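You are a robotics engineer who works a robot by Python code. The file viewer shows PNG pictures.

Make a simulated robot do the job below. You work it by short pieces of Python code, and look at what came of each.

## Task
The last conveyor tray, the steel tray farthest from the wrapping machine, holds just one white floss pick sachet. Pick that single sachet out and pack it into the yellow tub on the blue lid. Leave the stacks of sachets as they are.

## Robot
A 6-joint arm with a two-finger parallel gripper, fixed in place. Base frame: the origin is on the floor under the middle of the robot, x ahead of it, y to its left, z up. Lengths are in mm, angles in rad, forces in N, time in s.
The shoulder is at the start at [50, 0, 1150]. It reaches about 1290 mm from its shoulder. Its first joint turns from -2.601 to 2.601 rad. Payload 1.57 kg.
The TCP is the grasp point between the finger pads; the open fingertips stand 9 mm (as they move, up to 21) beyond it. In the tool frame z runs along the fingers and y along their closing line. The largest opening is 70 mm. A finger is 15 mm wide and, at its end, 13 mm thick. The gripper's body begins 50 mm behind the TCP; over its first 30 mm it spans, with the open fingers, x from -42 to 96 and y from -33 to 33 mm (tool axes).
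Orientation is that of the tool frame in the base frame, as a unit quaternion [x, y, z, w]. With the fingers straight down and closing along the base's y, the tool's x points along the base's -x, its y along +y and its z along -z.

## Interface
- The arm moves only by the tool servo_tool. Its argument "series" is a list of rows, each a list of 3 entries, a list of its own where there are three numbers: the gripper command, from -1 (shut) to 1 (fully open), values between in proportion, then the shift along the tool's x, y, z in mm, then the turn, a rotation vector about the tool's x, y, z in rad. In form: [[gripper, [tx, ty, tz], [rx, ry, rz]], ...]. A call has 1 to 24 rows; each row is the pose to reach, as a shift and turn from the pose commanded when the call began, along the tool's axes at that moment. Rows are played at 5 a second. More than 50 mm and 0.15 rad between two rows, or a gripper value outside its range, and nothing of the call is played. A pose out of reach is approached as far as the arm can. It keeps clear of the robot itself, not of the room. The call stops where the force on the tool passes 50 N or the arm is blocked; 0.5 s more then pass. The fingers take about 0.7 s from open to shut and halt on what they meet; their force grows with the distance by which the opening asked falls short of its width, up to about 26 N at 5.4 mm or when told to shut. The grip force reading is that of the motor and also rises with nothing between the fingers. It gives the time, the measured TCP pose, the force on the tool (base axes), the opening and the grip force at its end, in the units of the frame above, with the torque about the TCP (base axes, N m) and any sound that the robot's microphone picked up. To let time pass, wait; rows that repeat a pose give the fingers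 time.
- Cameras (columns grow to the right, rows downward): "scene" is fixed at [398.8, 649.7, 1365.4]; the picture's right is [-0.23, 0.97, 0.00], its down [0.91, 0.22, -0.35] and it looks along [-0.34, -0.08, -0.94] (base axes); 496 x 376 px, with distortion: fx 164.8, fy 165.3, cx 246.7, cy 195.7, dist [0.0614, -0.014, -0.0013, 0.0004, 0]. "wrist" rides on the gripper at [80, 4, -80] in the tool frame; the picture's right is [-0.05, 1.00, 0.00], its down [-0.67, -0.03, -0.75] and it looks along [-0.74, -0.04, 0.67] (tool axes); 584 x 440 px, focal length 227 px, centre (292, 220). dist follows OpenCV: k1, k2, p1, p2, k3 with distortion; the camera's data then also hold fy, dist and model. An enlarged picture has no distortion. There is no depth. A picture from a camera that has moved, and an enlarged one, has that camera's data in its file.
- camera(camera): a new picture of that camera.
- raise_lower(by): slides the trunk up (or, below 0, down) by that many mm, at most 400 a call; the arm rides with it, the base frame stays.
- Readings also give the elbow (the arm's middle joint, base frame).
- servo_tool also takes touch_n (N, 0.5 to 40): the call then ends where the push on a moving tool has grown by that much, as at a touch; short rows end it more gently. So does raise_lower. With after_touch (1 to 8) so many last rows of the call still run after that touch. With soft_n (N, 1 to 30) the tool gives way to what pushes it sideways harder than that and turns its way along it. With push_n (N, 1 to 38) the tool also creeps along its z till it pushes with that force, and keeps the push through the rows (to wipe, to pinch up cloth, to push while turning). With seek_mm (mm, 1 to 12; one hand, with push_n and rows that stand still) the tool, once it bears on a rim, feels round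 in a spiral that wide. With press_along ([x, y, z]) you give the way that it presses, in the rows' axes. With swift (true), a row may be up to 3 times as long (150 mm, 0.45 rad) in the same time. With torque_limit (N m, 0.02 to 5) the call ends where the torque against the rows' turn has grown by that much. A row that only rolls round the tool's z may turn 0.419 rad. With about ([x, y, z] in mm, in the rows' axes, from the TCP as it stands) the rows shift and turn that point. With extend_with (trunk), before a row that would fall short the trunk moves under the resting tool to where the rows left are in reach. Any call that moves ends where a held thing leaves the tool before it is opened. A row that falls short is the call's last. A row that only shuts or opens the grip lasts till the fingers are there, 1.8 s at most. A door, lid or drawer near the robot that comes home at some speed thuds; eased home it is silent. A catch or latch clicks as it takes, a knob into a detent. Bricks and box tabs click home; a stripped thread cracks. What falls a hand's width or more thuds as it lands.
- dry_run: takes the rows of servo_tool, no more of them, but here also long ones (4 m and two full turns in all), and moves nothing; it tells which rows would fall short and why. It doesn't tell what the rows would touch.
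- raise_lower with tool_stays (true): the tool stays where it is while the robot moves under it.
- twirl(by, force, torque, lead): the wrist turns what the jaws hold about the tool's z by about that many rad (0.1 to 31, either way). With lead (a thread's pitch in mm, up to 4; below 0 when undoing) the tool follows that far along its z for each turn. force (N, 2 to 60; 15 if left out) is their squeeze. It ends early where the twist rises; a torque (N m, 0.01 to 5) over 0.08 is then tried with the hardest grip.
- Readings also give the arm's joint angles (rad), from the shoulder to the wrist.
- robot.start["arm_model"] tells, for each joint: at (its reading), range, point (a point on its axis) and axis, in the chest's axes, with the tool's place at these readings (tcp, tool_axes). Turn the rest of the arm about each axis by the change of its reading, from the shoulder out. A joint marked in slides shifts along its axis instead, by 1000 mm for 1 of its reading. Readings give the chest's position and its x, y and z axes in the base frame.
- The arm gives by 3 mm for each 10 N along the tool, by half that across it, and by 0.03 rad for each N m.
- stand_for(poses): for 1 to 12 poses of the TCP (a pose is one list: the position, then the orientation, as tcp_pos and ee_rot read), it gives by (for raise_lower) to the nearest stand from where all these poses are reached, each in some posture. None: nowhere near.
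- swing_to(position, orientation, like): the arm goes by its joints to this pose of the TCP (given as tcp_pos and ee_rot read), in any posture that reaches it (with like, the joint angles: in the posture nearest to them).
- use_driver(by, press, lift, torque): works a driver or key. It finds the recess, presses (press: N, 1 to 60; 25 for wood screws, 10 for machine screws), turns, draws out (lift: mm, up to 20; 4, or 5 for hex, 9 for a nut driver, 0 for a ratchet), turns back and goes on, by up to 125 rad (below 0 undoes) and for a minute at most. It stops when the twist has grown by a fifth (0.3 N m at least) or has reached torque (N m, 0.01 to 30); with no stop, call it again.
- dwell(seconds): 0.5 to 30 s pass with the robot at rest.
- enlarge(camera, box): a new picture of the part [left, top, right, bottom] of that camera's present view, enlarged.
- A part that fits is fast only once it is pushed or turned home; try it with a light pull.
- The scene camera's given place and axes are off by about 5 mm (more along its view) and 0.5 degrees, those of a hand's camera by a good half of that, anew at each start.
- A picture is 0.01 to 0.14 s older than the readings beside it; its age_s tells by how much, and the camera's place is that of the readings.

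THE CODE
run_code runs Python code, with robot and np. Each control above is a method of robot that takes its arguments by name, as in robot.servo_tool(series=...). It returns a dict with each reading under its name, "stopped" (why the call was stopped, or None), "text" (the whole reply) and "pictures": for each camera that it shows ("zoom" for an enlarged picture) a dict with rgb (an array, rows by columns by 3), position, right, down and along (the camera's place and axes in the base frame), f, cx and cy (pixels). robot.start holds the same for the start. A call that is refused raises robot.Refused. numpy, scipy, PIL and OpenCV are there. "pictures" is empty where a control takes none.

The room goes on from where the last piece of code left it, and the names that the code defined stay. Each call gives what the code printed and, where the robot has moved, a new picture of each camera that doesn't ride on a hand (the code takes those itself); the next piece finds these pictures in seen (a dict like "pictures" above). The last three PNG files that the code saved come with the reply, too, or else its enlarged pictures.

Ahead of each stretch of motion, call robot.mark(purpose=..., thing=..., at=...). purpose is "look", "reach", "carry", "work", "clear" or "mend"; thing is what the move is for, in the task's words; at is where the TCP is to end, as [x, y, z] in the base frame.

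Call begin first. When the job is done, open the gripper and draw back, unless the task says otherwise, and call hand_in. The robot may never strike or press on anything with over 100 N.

Request:
begin()

```text
The code runs in /workdir/runs/start0.
clock: 0.0
tcp_pos: [27.9, 602.8, 963.3]
ee_rot: [0.001, 1.0, 0.0, 0.001]
ft_force: [0.9, 0.0, 0.3]
wrist_torque: [-0.01, -0.02, -0.03]
finger_gap: 69.8
grip_force: 0.0
joint angles: [-1.607, 0.0, 0.061, 0.061, 0.0, -1.569, 1.607]
elbow: [32.6, 502.8, 1150.9]
trunk travel left (down, up): [-645.0, 325.0]
chest position: [-0.7, 0.2, 1149.4]
chest axes: [[1.0, -0.0004, 0.0002], [0.0004, 1.0, -0.0001], [-0.0002, 0.0001, 1.0]]
at 0 s; pictures: scene
```

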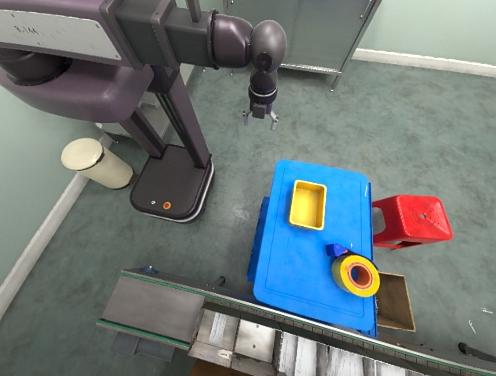

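```python
from PIL import Image
import json
print({k:v for k,v in robot.start.items() if k not in ('pictures','text')})
def save(p,name,scale=1):
    im=Image.fromarray(np.asarray(p['rgb']).astype(np.uint8))
    if scale!=1: im=im.resize((int(im.width*scale),int(im.height*scale)),Image.LANCZOS)
    im.save(name)
def meta(p): return {k:v for k,v in p.items() if k!='rgb'}
s0=robot.camera(camera='scene')['pictures']['scene']; save(s0,'s0.png',2.5); print(meta(s0))
z1=robot.enlarge(camera='scene',box=[170,280,330,376])['pictures']['zoom']; save(z1,'z1.png'); print(meta(z1),z1['rgb'].shape)
w0=robot.camera(camera='wrist')['pictures']['wrist']; save(w0,'w0.png',2); print(meta(w0))
```

```text
{'stopped': None, 'clock': 0.0, 'tcp_pos': [27.9, 602.8, 963.3], 'ee_rot': [0.001, 1.0, 0.0, 0.001], 'ft_force': [0.9, 0.0, 0.3], 'wrist_torque': [-0.01, -0.02, -0.03], 'finger_gap': 69.8, 'grip_force': 0.0, 'joint angles': [-1.607, 0.0, 0.061, 0.061, 0.0, -1.569, 1.607], 'elbow': [32.6, 502.8, 1150.9], 'trunk travel left (down, up)': [-645.0, 325.0], 'chest position': [-0.7, 0.2, 1149.4], 'chest axes': [[1.0, -0.0004, 0.0002], [0.0004, 1.0, -0.0001], [-0.0002, 0.0001, 1.0]], 'arm_model': {'at': [-1.60745, 0.00017, 0.06144, 0.06144, -0.00035, -1.56992, 1.60815], 'range': [[-2.56563, 2.56563], [0.0, 0.0], [0.0, 0.31416], [0.0, 0.31416], [-2.86234, 2.86234], [-2.00713, 2.00713], [-3.00197, 3.00197]], 'point': [[50.2, -0.1, -109.9], [50.3, -0.1, 0.1], [34.8, 421.1, 0.2], [31.8, 502.4, 0.2], [31.8, 502.4, 0.2], [28.1, 602.3, 0.2], [28.1, 602.4, -64.8]], 'axis': [[-0.0002, 0.0001, -1.0], [0.0, 0.0, 0.0], [-0.0367, 0.9993, 0.0001], [-0.0367, 0.9993, 0.0001], [-0.0367, 0.9993, 0.0001], [0.9993, 0.0367, 0.0001], [0.0, 0.001, -1.0]], 'slides': [False, False, True, True, False, False, False], 'tcp':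 [28.2, 602.5, -185.9], 'tool_axes': [[-1.0, 0.0006, 0.0], [0.0006, 1.0, 0.001], [0.0, 0.001, -1.0]]}}
{'position': array([ 398.8,  649.7, 1365.4]), 'right': array([-0.2307,  0.973 ,  0.    ]), 'down': array([ 0.9114,  0.2161, -0.3502]), 'along': array([-0.3408, -0.0808, -0.9367]), 'f': 164.8, 'cx': 246.7, 'cy': 195.7, 'fy': 165.3, 'dist': array([ 0.0614, -0.014 , -0.0013,  0.0004,  0.    ]), 'model': 'radial', 'age_s': 0.079}
{'position': array([ 398.8,  649.7, 1365.4]), 'right': array([-0.2307,  0.973 ,  0.    ]), 'down': array([ 0.9114,  0.2161, -0.3502]), 'along': array([-0.3408, -0.0808, -0.9367]), 'f': 523.6, 'cx': 238.0, 'cy': -215.8, 'age_s': 0.079} (375, 496, 3)
{'position': array([ -52. ,  606.1, 1043.4]), 'right': array([0.0543, 0.9985, 0.0012]), 'down': array([ 0.6659, -0.0372,  0.7451]), 'along': array([ 0.7441, -0.0396, -0.667 ]), 'f': 227.0, 'cx': 292.0, 'cy': 220.0, 'age_s': 0.044}
at 0 s; pictures: s0.png, z1.png, w0.png
```

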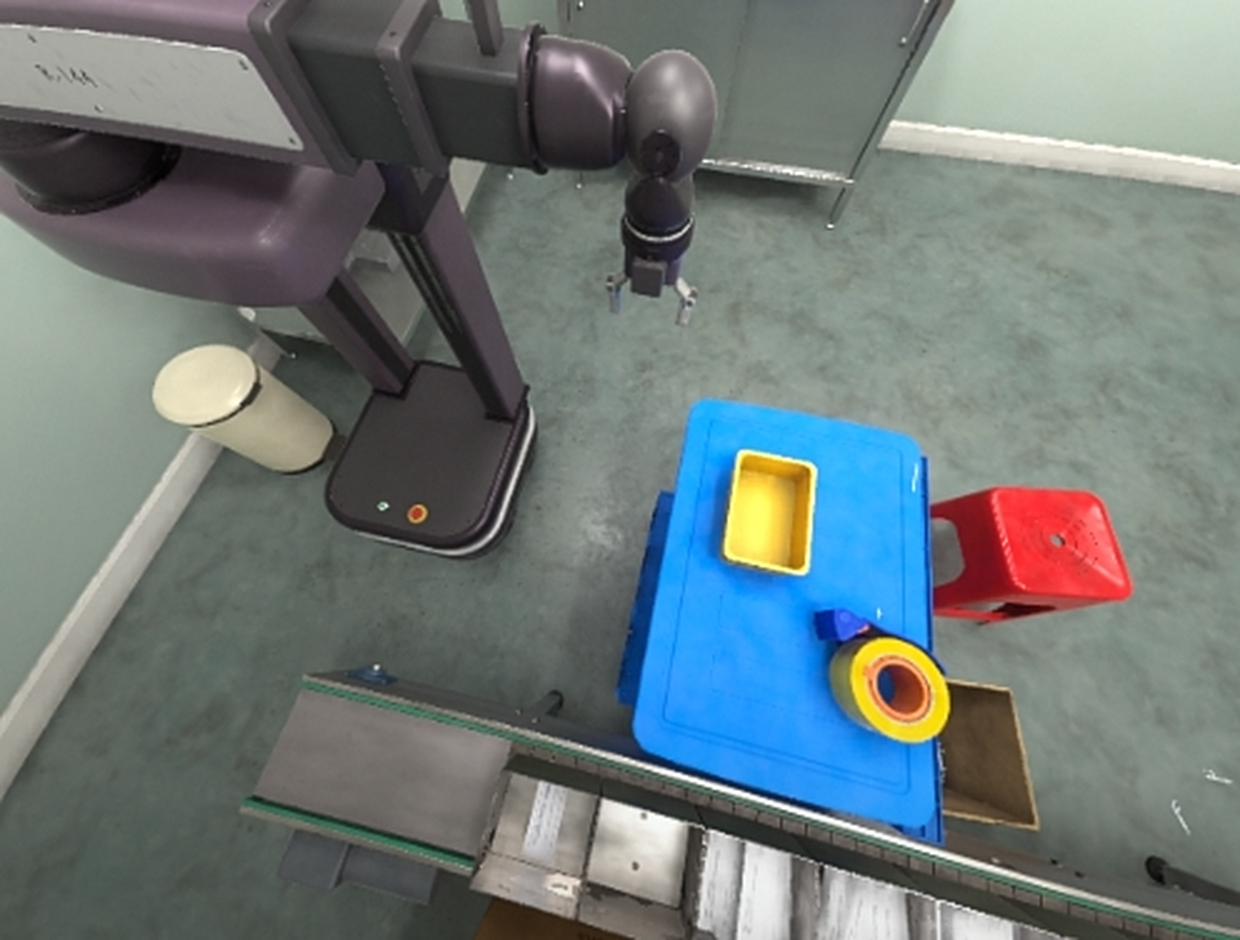

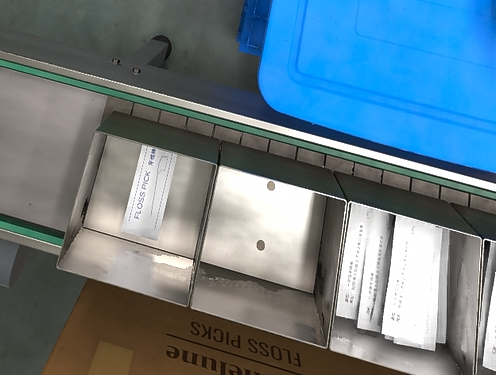

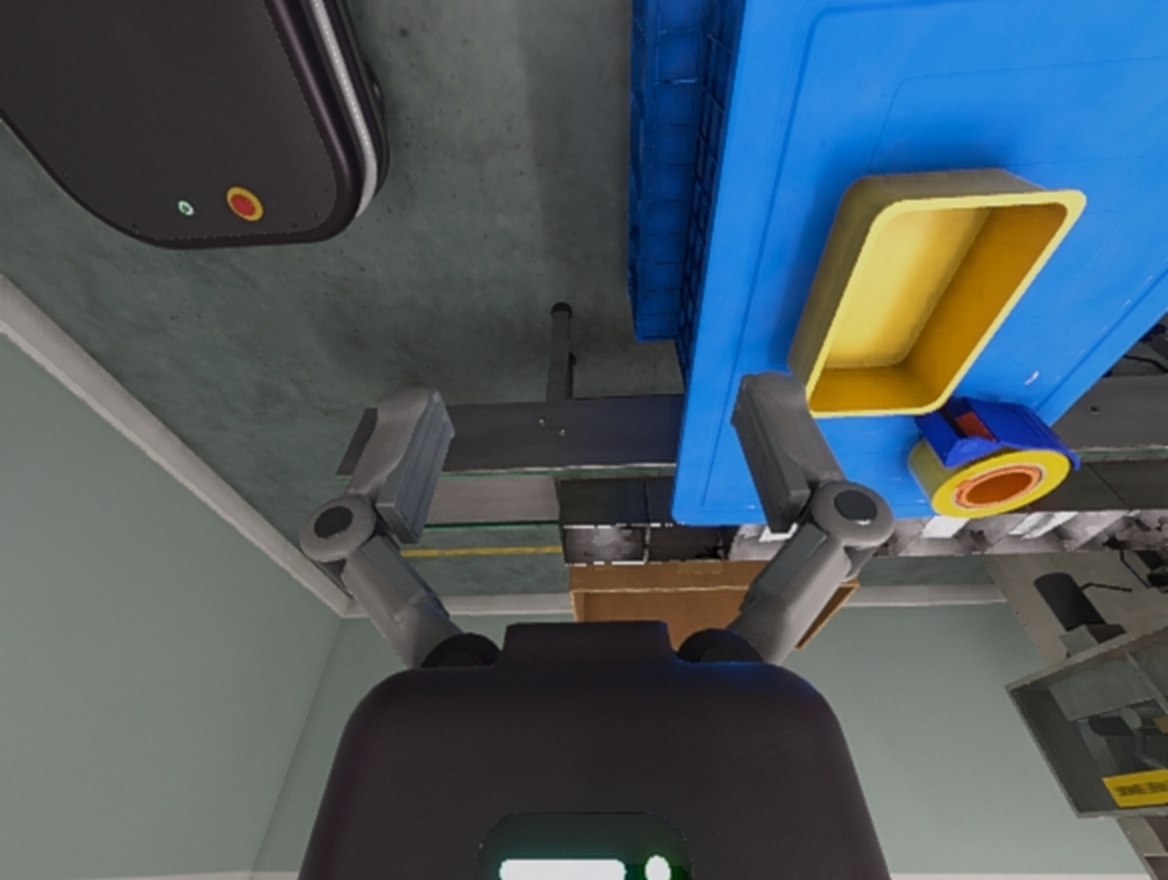

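```python
z2=robot.enlarge(camera='scene',box=[180,295,260,376])['pictures']['zoom']; save(z2,'z2.png',2.5); print(meta(z2),z2['rgb'].shape)
z3=robot.enlarge(camera='wrist',box=[265,220,365,295])['pictures']['zoom']; save(z3,'z3.png',2); print(meta(z3),z3['rgb'].shape)
z4=robot.enlarge(camera='scene',box=[270,170,350,240])['pictures']['zoom']; save(z4,'z4.png',2); print(meta(z4),z4['rgb'].shape)
```

```text
{'position': array([ 398.8,  649.7, 1365.4]), 'right': array([-0.2307,  0.973 ,  0.    ]), 'down': array([ 0.9114,  0.2161, -0.3502]), 'along': array([-0.3408, -0.0808, -0.9367]), 'f': 822.4, 'cx': 377.9, 'cy': -482.3, 'age_s': 0.079} (375, 496, 3)
{'position': array([ -52. ,  606.1, 1043.4]), 'right': array([0.0543, 0.9985, 0.0012]), 'down': array([ 0.6659, -0.0372,  0.7451]), 'along': array([ 0.7441, -0.0396, -0.667 ]), 'f': 1325.4, 'cx': 157.7, 'cy': 1.0, 'age_s': 0.044} (440, 584, 3)
{'position': array([ 398.8,  649.7, 1365.4]), 'right': array([-0.2307,  0.973 ,  0.    ]), 'down': array([ 0.9114,  0.2161, -0.3502]), 'along': array([-0.3408, -0.0808, -0.9367]), 'f': 889.5, 'cx': -87.5, 'cy': 137.7, 'age_s': 0.079} (375, 496, 3)
at 0 s; pictures: z2.png, z3.png, z4.png
```

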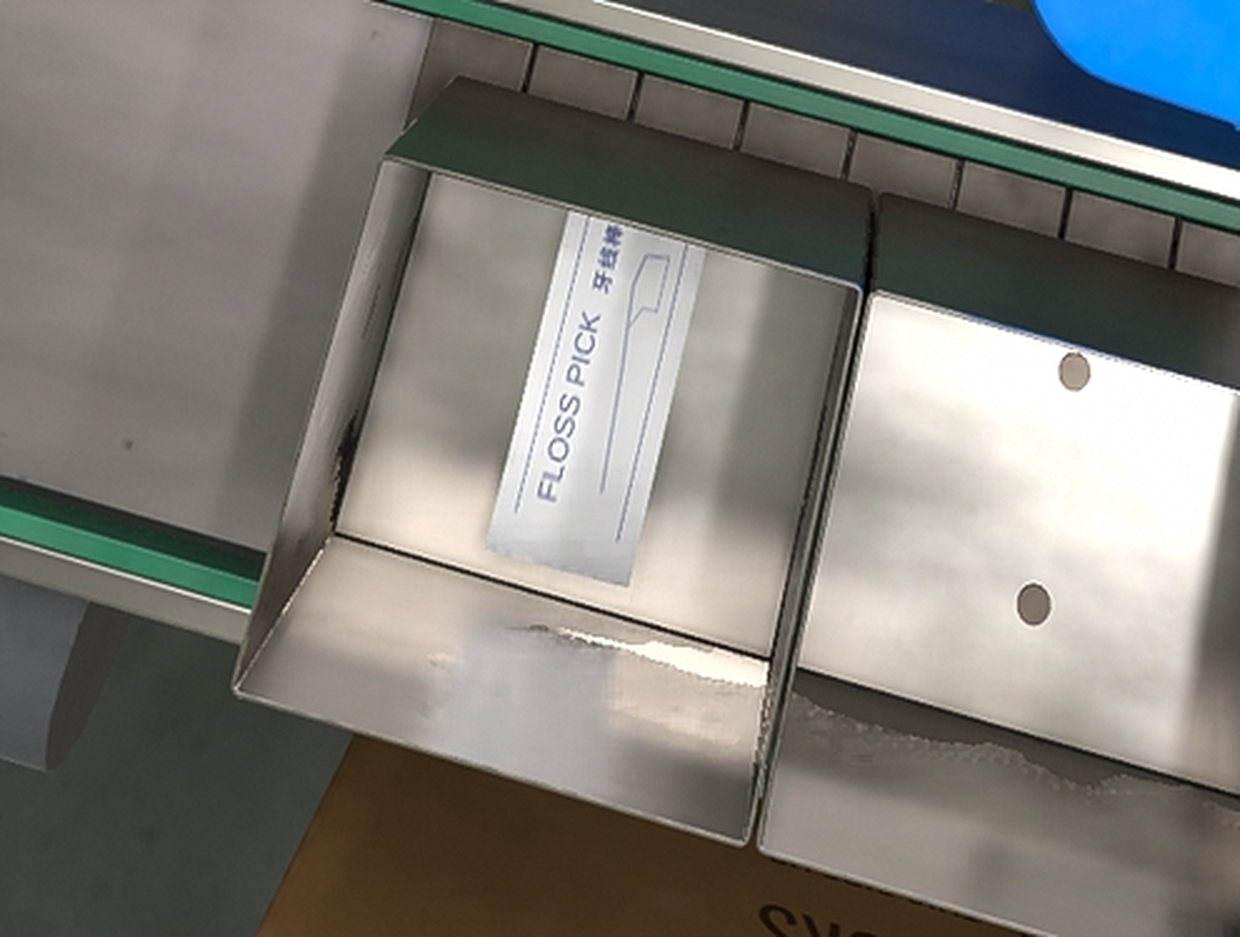

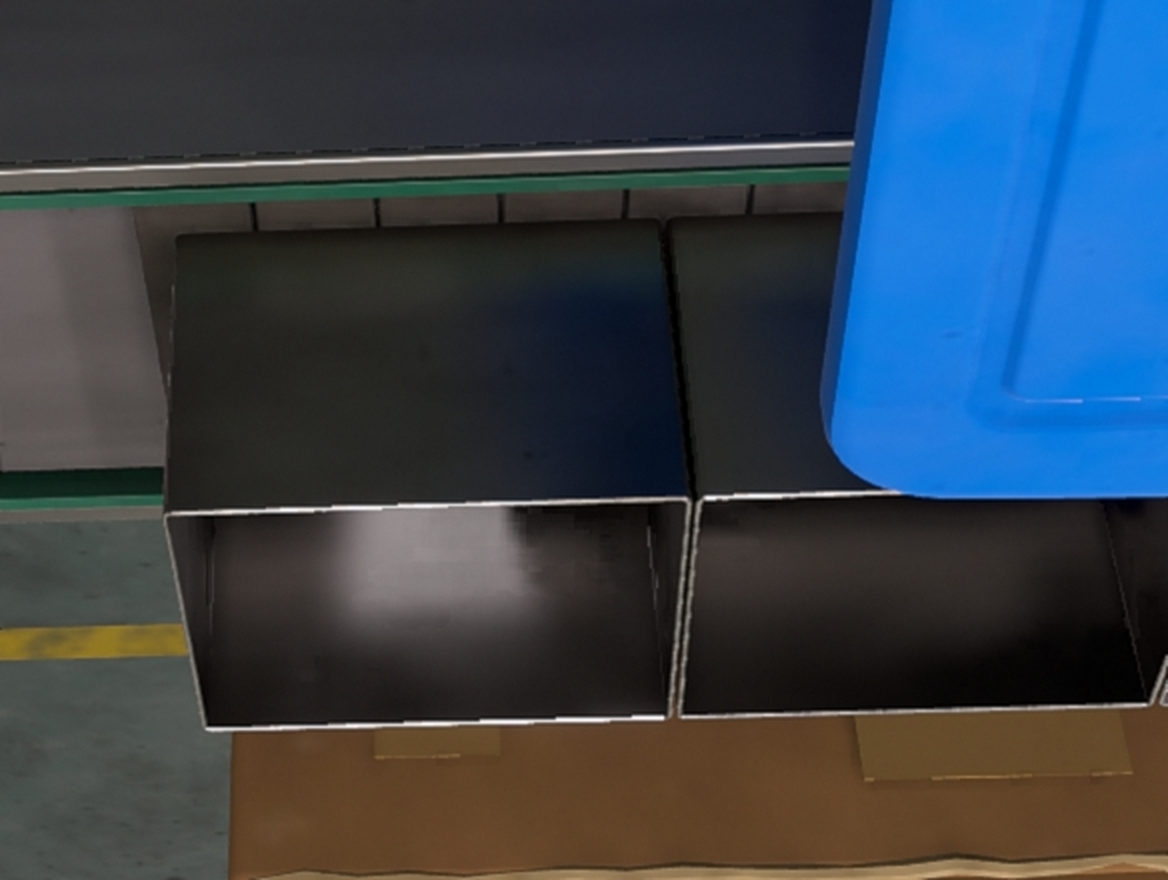

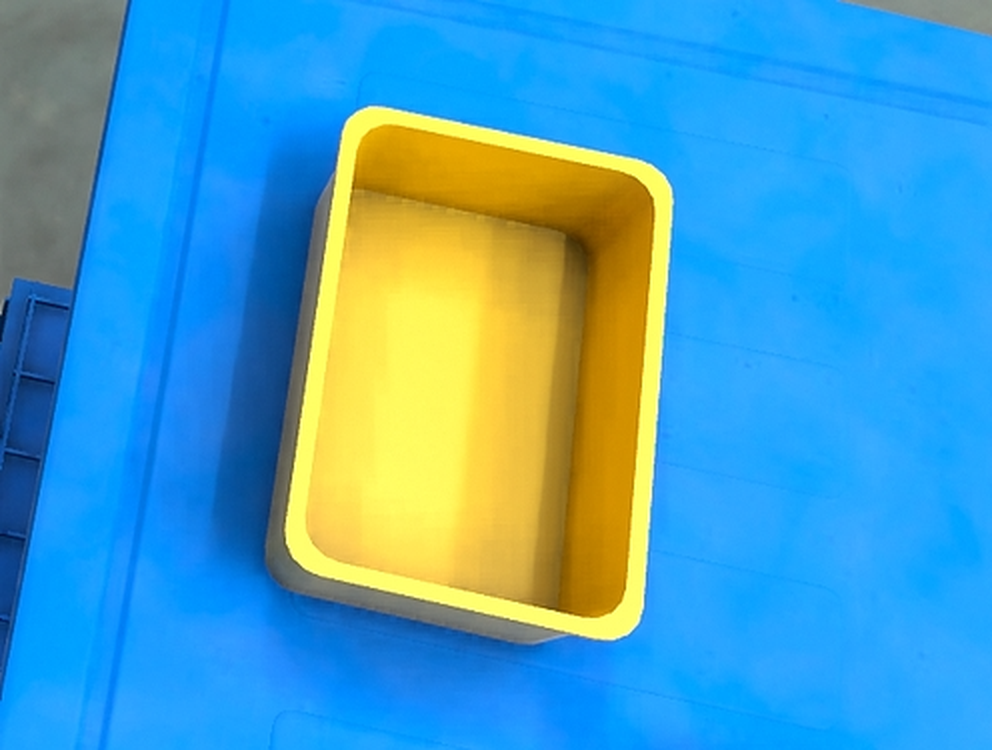

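```python
import cv2
from scipy.spatial.transform import Rotation as Rot
np.set_printoptions(precision=1,suppress=True)
def ray(p,u,v,s=1):
    u=(u+0.5)/s-0.5; v=(v+0.5)/s-0.5
    if 'dist' in p:
        K=np.array([[p['f'],0,p['cx']],[0,p['fy'],p['cy']],[0,0,1]])
        x,y=cv2.undistortPoints(np.array([[[u,v]]],float),K,np.array(p['dist']))[0,0]
    else: x=(u-p['cx'])/p['f']; y=(v-p['cy'])/p['f']
    d=p['right']*x+p['down']*y+p['along']
    return np.array(p['position'],float),d/np.linalg.norm(d)
def tri(*rs):
    A=np.zeros((3,3));b=np.zeros(3)
    for o,d in rs:
        M=np.eye(3)-np.outer(d,d);A+=M;b+=M@o
    X=np.linalg.solve(A,b)
    return X,[round(float(np.linalg.norm(np.cross(X-o,d))),1) for o,d in rs]
def onz(r,z):
    o,d=r; return o+d*(z-o[2])/d[2]
def proj(p,X,s=1):
    v=np.array(X)-p['position']; z=v@p['along']
    return (np.array([p['cx']+p['f']*(v@p['right'])/z,p['cy']+p['f']*(v@p['down'])/z])+0.5)*s-0.5
for n,a,b in [('NL',(385,157),(167,515)),('NR',(863,290),(690,499)),('FR',(748,846),(669,717)),('FL',(235,692),(205,728)),('bNL',(458,75),(177,236)),('bNR',(873,187),(660,220))]:
    print(n,*tri(ray(z2,*a,2.5),ray(z3,*b,2)))
for n,a,b in [('tNL',(352,113),(884,205)),('tNR',(665,170),(1084,193)),('tFR',(632,632),(935,411)),('tFL',(292,562),(808,415))]:
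    print(n,*tri(ray(z4,*a,2),ray(w0,*b,2)))
z5=robot.enlarge(camera='wrist',box=[380,70,560,270])['pictures']['zoom']; save(z5,'z5.png',2); print(meta(z5))
z6=robot.enlarge(camera='scene',box=[240,150,400,340])['pictures']['zoom']; save(z6,'z6.png',2.5); print(meta(z6))
z7=robot.enlarge(camera='scene',box=[220,60,305,140])['pictures']['zoom']; save(z7,'z7.png',2); print(meta(z7))
```

```text
NL [597.3 527.7 653.2] [1.6, 1.6]
NR [596.5 673.9 653.4] [2.0, 2.0]
FR [725.1 674.1 654.4] [1.6, 1.6]
FL [726.4 527.9 653.5] [1.1, 1.1]
bNL [595.8 527.4 556.6] [1.6, 1.6]
bNR [594.2 673.5 557.8] [2.3, 2.3]
tNL [ 66.5 777.5 757.2] [2.0, 2.0]
tNR [ 65.  891.9 759.1] [0.3, 0.3]
tFR [240.4 893.1 762. ] [1.6, 1.6]
tFL [241.6 782.2 760. ] [5.2, 5.2]
{'position': array([ -52. ,  606.1, 1043.4]), 'right': array([0.1, 1. , 0. ]), 'down': array([ 0.7, -0. ,  0.7]), 'along': array([ 0.7, -0. , -0.7]), 'f': 499.3, 'cx': -58.4, 'cy': 330.0, 'age_s': 0.044}
{'position': array([ 398.8,  649.7, 1365.4]), 'right': array([-0.2,  1. ,  0. ]), 'down': array([ 0.9,  0.2, -0.4]), 'along': array([-0.3, -0.1, -0.9]), 'f': 335.1, 'cx': 105.4, 'cy': 92.0, 'age_s': 0.079}
{'position': array([ 398.8,  649.7, 1365.4]), 'right': array([-0.2,  1. ,  0. ]), 'down': array([ 0.9,  0.2, -0.4]), 'along': array([-0.3, -0.1, -0.9]), 'f': 815.5, 'cx': 171.3, 'cy': 645.7, 'age_s': 0.079}
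at 0 s; pictures: z5.png, z6.png, z7.png
```

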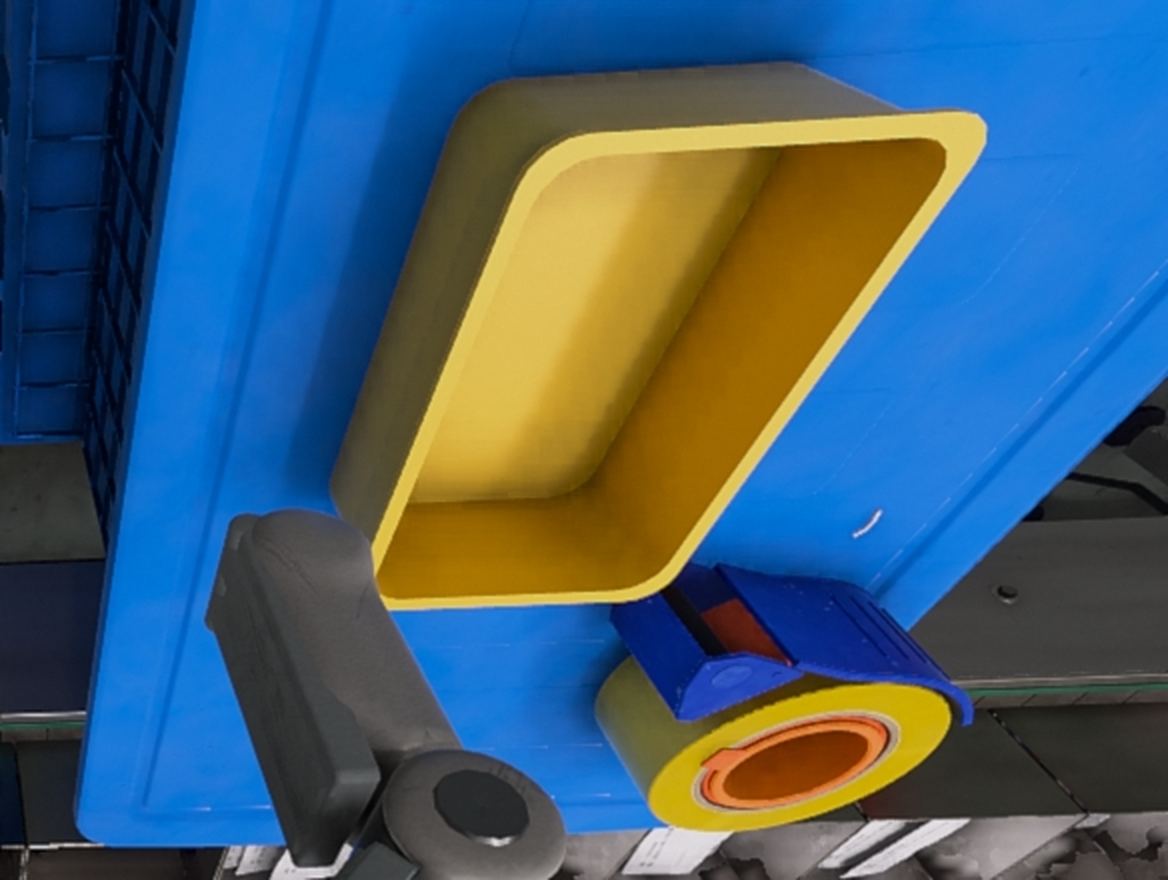

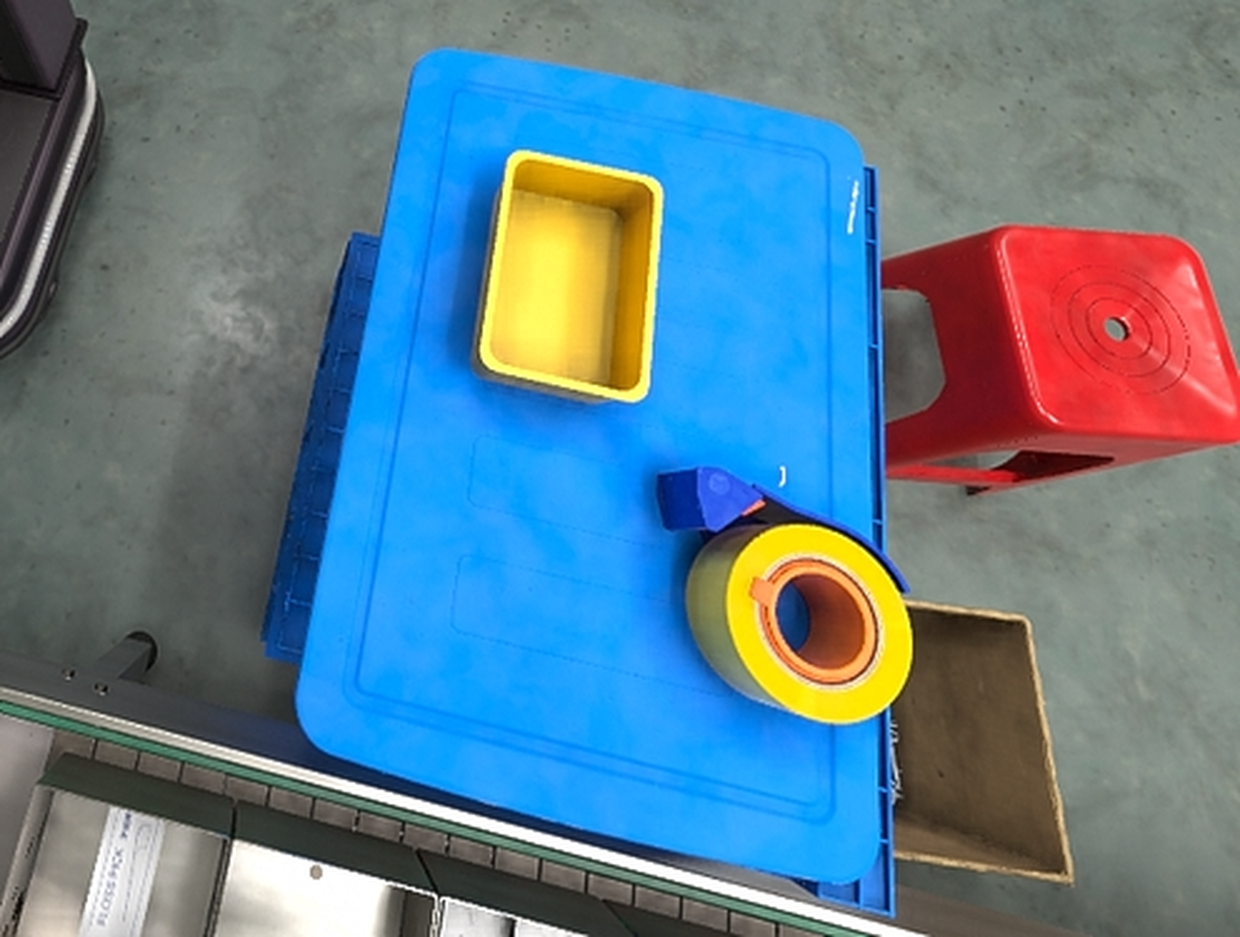

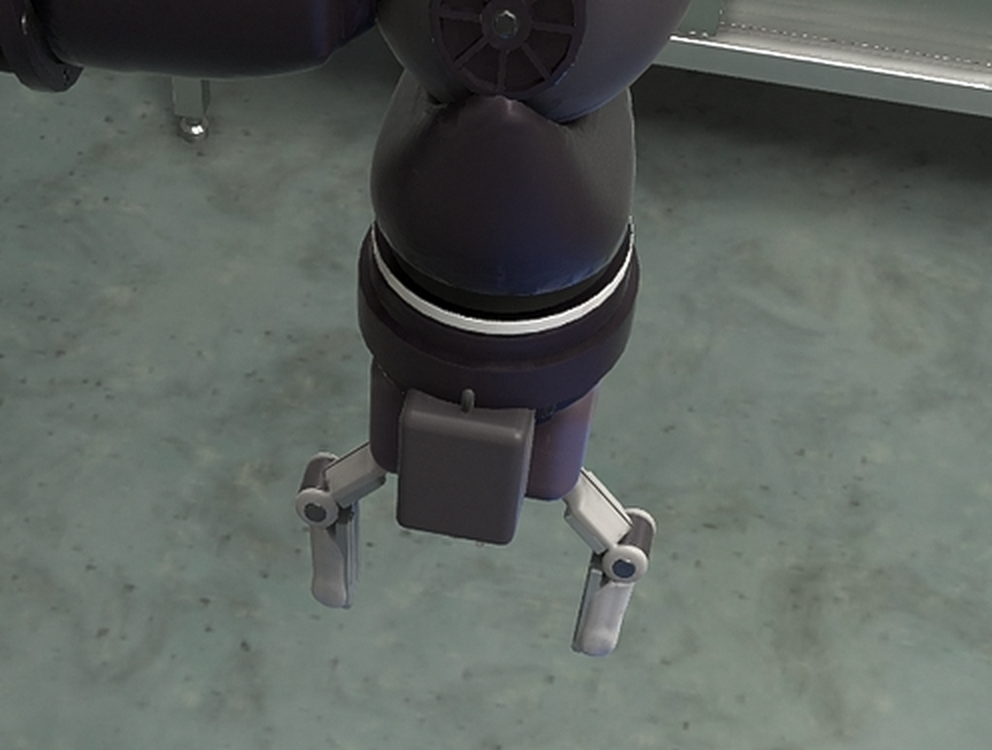

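```python
def onx(r,x):
    o,d=r; return o+d*(x-o[0])/d[0]
print('floor corners',onx(ray(z2,333,535,2.5),725.5),onx(ray(z2,770,660,2.5),724.5))
for a in [(485,547),(629,587),(568,211),(706,249)]: print(onz(ray(z2,*a,2.5),561))
print('lid mark',*tri(ray(z6,783,477,2.5),ray(z5,871,524,2)))
print('tape tab',*tri(ray(z6,755,585,2.5),ray(z5,712,757,2)))
print('tub floor edge',*[onz(ray(z4,580,300,2),z) for z in (690,700,710)],*[onz(ray(z5,700,290,2),z) for z in (690,700,710)])
def Rt(deg,yaw=0):
    R0=np.array([[-1,0,0],[0,1,0],[0,0,-1]],float)
    return Rot.from_euler('z',yaw,degrees=True)*Rot.from_euler('y',deg,degrees=True)*Rot.from_matrix(R0)
print(np.round(Rt(15).as_matrix(),2).tolist())
cur=robot.start
def row(g,P,R,P0,R0):
    return [float(g),R0.inv().apply(np.array(P)-np.array(P0)).tolist(),(R0.inv()*R).as_rotvec().tolist()]
P0=np.array(cur['tcp_pos']);R0=Rot.from_quat(cur['ee_rot'])
for P in ([650,600,963],[650,600,900],[650,600,760],[650,600,575]):
    print(P,robot.dry_run(series=[row(1,P,Rt(15),P0,R0)])['text'])
print(robot.stand_for(poses=[[650,600,575]+Rt(15).as_quat().tolist()])['text'])
print(robot.stand_for(poses=[[650,600,575]+Rt(15).as_quat().tolist(),[650,600,700]+Rt(15).as_quat().tolist()])['text'])
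```

```text
floor corners [725.5 526.8 558.5] [724.5 670.4 557.4]
[716.3 575.1 561. ]
[715.6 622.3 561. ]
[623.7 574.2 561. ]
[623.3 621.6 561. ]
lid mark [ 260.4 1024.2  704.1] [2.2, 2.2]
tape tab [348.1 972.5 764.7] [1.3, 1.3]
tub floor edge [ 93.  889.9 690. ] [ 97.5 886.3 700. ] [102.  882.8 710. ] [151.  902.5 690. ] [145.3 894.1 700. ] [139.5 885.7 710. ]
[[-0.97, 0.0, -0.26], [0.0, 1.0, 0.0], [0.26, 0.0, -0.97]]
[650, 600, 963] would fall short: row 1 (row 1: the arm can't take that pose from this posture; short by 395.0 mm and 0.157 rad; no clear posture reaches the last pose from here; it does with the tool turned by [0.0, -0.262, 0.0] rad about the base axes; with extend_with the robot looks for a place from which the rows are in reach)
[650, 600, 900] would fall short: row 1 (row 1: the arm can't take that pose from this posture; short by 601.0 mm and 0.262 rad; no clear posture reaches the last pose from here; with extend_with the robot looks for a place from which the rows are in reach)
[650, 600, 760] would fall short: row 1 (row 1: the arm can't take that pose from this posture; short by 650.0 mm and 0.262 rad; no clear posture reaches the last pose from here; with extend_with the robot looks for a place from which the rows are in reach)
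[650, 600, 575] would fall short: row 1 (row 1: the arm can't take that pose from this posture; short by 732.0 mm and 0.262 rad; no clear posture reaches the last pose from here; with extend_with the robot looks for a place from which the rows are in reach)
by: None
by: None
at 0 s; pictures: scene
```

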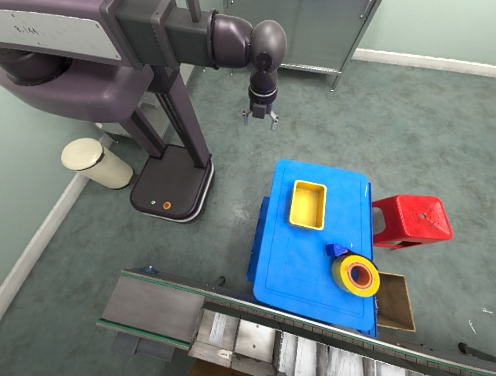

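```python
LW=186.1
def tcp_from_wrist(W,R): return np.array(W)+R.apply([0,0,LW])
W0=P0-R0.apply([0,0,LW]); print(W0)
for deg in (0,10,15,20):
  for dz in (0,-3,-10,-30):
    P=[650,600,W0[2]-LW*np.cos(np.radians(deg))+dz]
    print(deg,dz,robot.dry_run(series=[row(1,P,Rt(deg),P0,R0)])['text'][:330])
print(robot.dry_run(series=[row(1,P0+[0,0,-20],R0,P0,R0)])['text'])
print(robot.dry_run(series=[row(1,P0+[0,0,-50],R0,P0,R0)])['text'])
for z in (563.3,575,583.3,613.3): print(robot.stand_for(poses=[[650,600,z]+Rt(0).as_quat().tolist()])['text'])
```

```text
[  27.5  602.8 1149.4]
0 0 every row is in reach
0 -3 would fall short: row 1 (row 1: the arm can't take that pose from this posture; short by 395.0 mm and 0.0 rad; no clear posture reaches the last pose from here; with extend_with the robot looks for a place from which the rows are in reach)
0 -10 would fall short: row 1 (row 1: the arm can't take that pose from this posture; short by 490.0 mm and 0.0 rad; no clear posture reaches the last pose from here; with extend_with the robot looks for a place from which the rows are in reach)
0 -30 would fall short: row 1 (row 1: the arm can't take that pose from this posture; short by 563.0 mm and 0.0 rad; no clear posture reaches the last pose from here; with extend_with the robot looks for a place from which the rows are in reach)
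10 0 every row is in reach
10 -3 would fall short: row 1 (row 1: the arm can't take that pose from this posture; short by 227.0 mm and 0.07 rad; no clear posture reaches the last pose from here; with extend_with the robot looks for a place from which the rows are in reach)
10 -10 would fall short: row 1 (row 1: the arm can't take that pose from this posture; short by 468.0 mm and 0.14 rad; no clear posture reaches the last pose from here; with extend_with the robot looks for a place from which the rows are in reach)
10 -30 would fall short: row 1 (row 1: the arm can't take that pose from this posture; short by 563.0 mm and 0.175 rad; no clear posture reaches the last pose from here; with extend_with the robot looks for a place from which the rows are in reach)
15 0 every row is in reach
15 -3 would fall short: row 1 (row 1: the arm can't take that pose from this posture; short by 144.0 mm and 0.052 rad; no clear posture reaches the last pose from here; it does with the tool turned by [0.175, -0.192, -0.052] rad about the base axes; with extend_with the robot looks for a place from which the rows are in reach)
15 -10 would fall short: row 1 (row 1: the arm can't take that pose from this posture; short by 433.0 mm and 0.175 rad; no clear posture reaches the last pose from here; with extend_with the robot looks for a place from which the rows are in reach)
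15 -30 would fall short: row 1 (row 1: the arm can't take that pose from this posture; short by 551.0 mm and 0.244 rad; no clear posture reaches the last pose from here; with extend_with the robot looks for a place from which the rows are in reach)
20 0 every row is in reach
20 -3 would fall short: row 1 (row 1: the arm can't take that pose from this posture; short by 95.0 mm and 0.07 rad; no clear posture reaches the last pose from here; with extend_with the robot looks for a place from which the rows are in reach)
20 -10 would fall short: row 1 (row 1: the arm can't take that pose from this posture; short by 395.0 mm and 0.209 rad; no clear posture reaches the last pose from here; it does with the tool turned by [0.0, -0.262, 0.0] rad about the base axes; with extend_with the robot looks for a place from which the rows are in reach)
20 -30 would fall short: row 1 (row 1: the arm can't take that pose from this posture; short by 539.0 mm and 0.297 rad; no clear posture reaches the last pose from here; with extend_with the robot looks for a place from which the rows are in reach)
would fall short: row 1 (row 1: the arm can't take that pose from this posture; short by 20.0 mm and 0.0 rad; no clear posture reaches the last pose from here; with extend_with the robot looks for a place from which the rows are in reach)
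would fall short: row 1 (row 1: the arm can't take that pose from this posture; short by 49.0 mm and 0.0 rad; the last pose is in reach with the trunk moved by -50.0 mm; with extend_with the robot looks for a place from which the rows are in reach)
by: -400.0
by: None
by: None
by: None
at 0 s; pictures: scene
```

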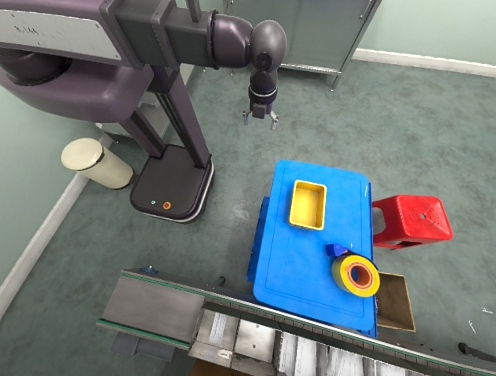

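```python
z8=robot.enlarge(camera='scene',box=[0,0,240,200])['pictures']['zoom']; save(z8,'z8.png',2.5)
z9=robot.enlarge(camera='wrist',box=[400,200,584,440])['pictures']['zoom']; save(z9,'z9.png',2)
z10=robot.enlarge(camera='wrist',box=[135,170,465,400])['pictures']['zoom']; save(z10,'z10.png',2); print(meta(z10))
print(onz(ray(s0,293,355,2.5),0), onz(ray(s0,255,365,2.5),0), onz(ray(s0,10,790,2.5),0))
for a in [(430,52),(852,130),(870,875),(305,740)]: print(onz(ray(z6,*a,2.5),704))
```

```text
{'position': array([ -52. ,  606.1, 1043.4]), 'right': array([0.1, 1. , 0. ]), 'down': array([ 0.7, -0. ,  0.7]), 'along': array([ 0.7, -0. , -0.7]), 'f': 401.7, 'cx': 277.8, 'cy': 105.0, 'age_s': 0.044}
[-348.  -819.3    0. ] [-271.  -930.7    0. ] [1099.4 -838.1    0. ]
[-46.9 700.  704. ]
[ -53.9 1075.4  704. ]
[ 504.8 1082.4  704. ]
[515. 706. 704.]
at 0 s; pictures: z8.png, z9.png, z10.png
```

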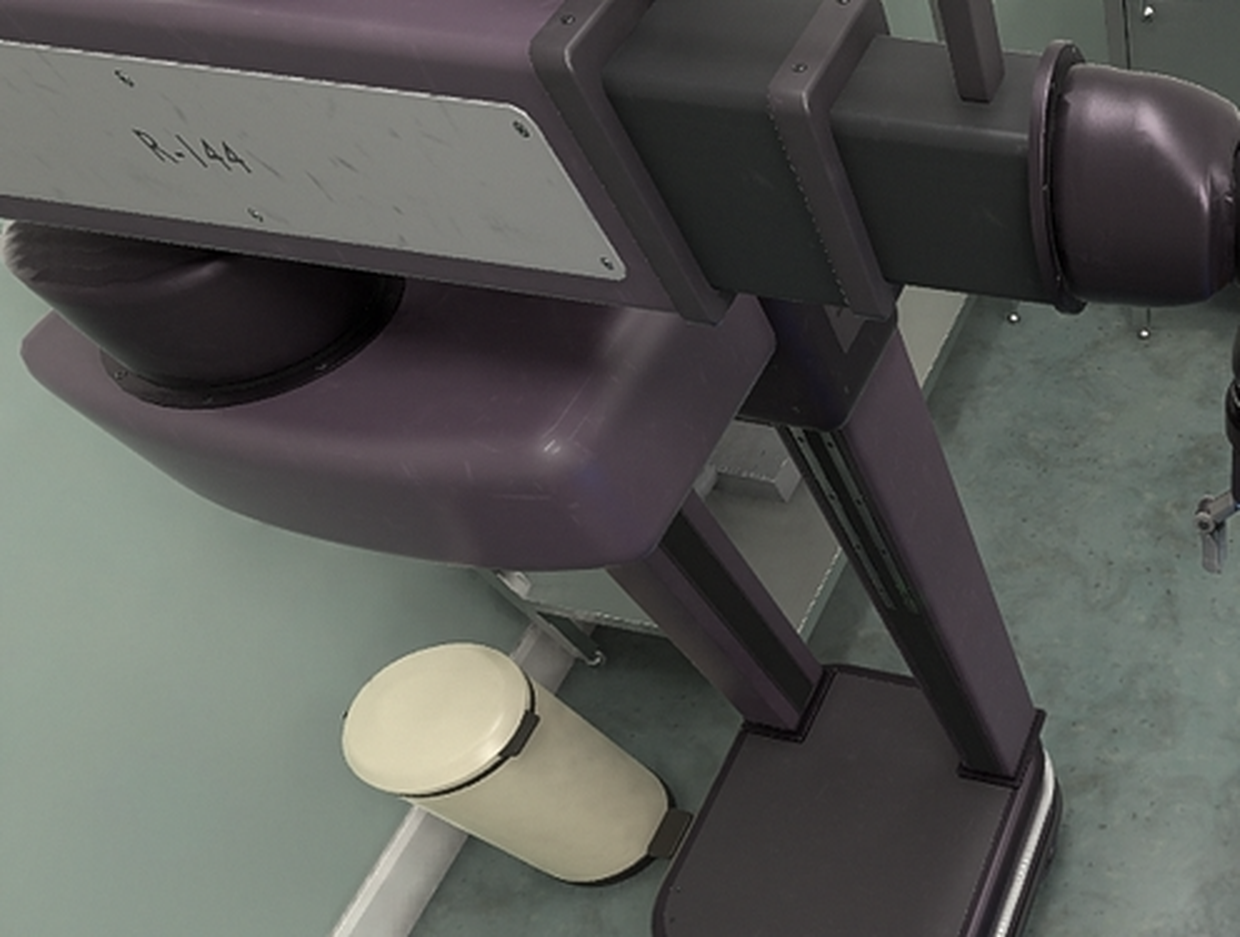

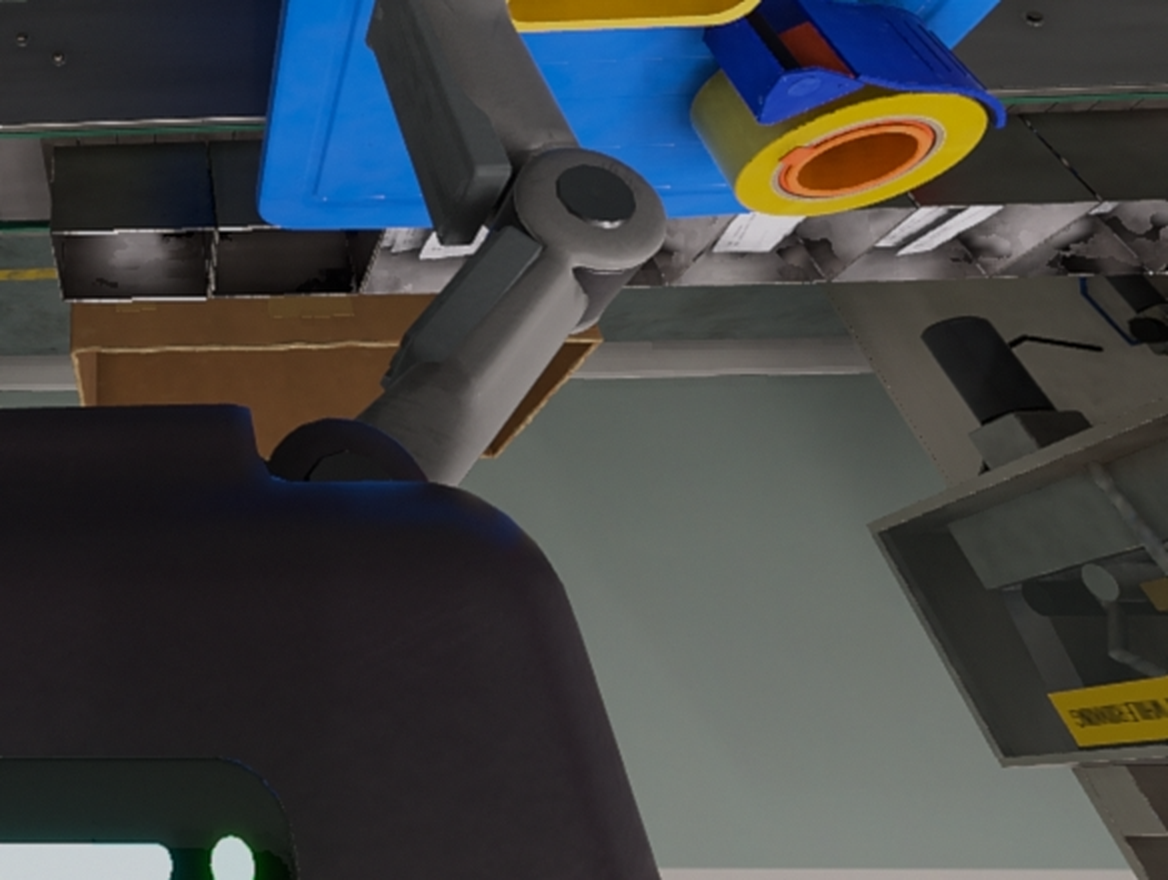

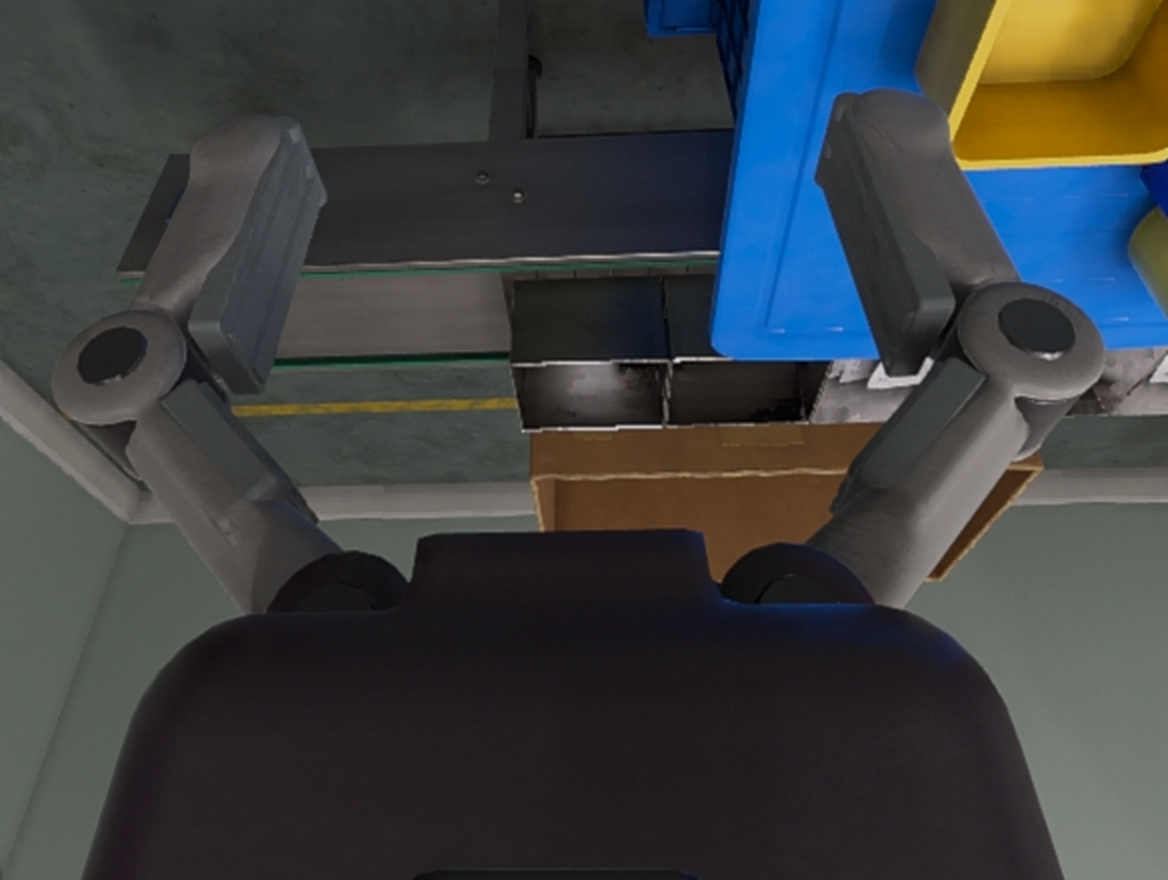

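```python
def prof(n,ramp=3):
    v=np.array([min(1,(i+0.7)/ramp,(n-i-0.3)/ramp) for i in range(n)]); return np.cumsum(v)/v.sum()
def level_rows(cur,xy,R1,g0,g1,step=44,nmin=3):
    P0=np.array(cur['tcp_pos']);R0=Rot.from_quat(cur['ee_rot'])
    W0=P0-R0.apply([0,0,LW]); W1=np.array([xy[0],xy[1],0.])-R1.apply([0,0,LW]); W1[2]=W0[2]
    rv=(R0.inv()*R1).as_rotvec(); d=np.linalg.norm(W1-W0)
    n=nmin
    while np.diff(np.r_[0,prof(n)]).max()*max(d/step,np.linalg.norm(rv)/0.1)>1: n+=1
    rows=[]
    for s in prof(n):
        R=R0*Rot.from_rotvec(rv*s)
        rows.append(row(g0+(g1-g0)*min(1,2*s),tcp_from_wrist(W0+(W1-W0)*s,R),R,P0,R0))
    return rows
G=2*58/70-1
rows=level_rows(cur,[653,598.5],Rt(8),1,G)
t=robot.dry_run(series=rows)['text'];print(len(rows),t)
if 'every row' in t:
    robot.mark(purpose='reach',thing='single white floss pick sachet',at=[653,598.5,576])
    cur=robot.servo_tool(series=rows);print(cur['text'])
    w1=robot.camera(camera='wrist')['pictures']['wrist']; save(w1,'w1.png',2)
    s1=robot.camera(camera='scene')['pictures']['scene']; save(s1,'s1.png',2.5)
```

```text
18 every row is in reach
clock: 4.0
tcp_pos: [651.9, 600.9, 965.2]
ee_rot: [-0.002, 0.998, 0.0, -0.069]
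ft_force: [-0.1, 1.1, 0.2]
wrist_torque: [0.01, 0.01, -0.02]
finger_gap: 57.9
grip_force: 0.1
joint angles: [-0.763, 0.0, 0.194, 0.194, 0.094, -1.672, 0.766]
elbow: [606.6, 530.7, 1150.0]
joints allow a turn about the tool's z of: [2.094, -3.665]
trunk travel left (down, up): [-645.0, 325.0]
chest position: [-0.5, 0.2, 1149.4]
chest axes: [[1.0, -0.0004, 0.0001], [0.0004, 1.0, -0.0001], [-0.0001, 0.0001, 1.0]]
at 4 s; pictures: scene, w1.png, s1.png
```

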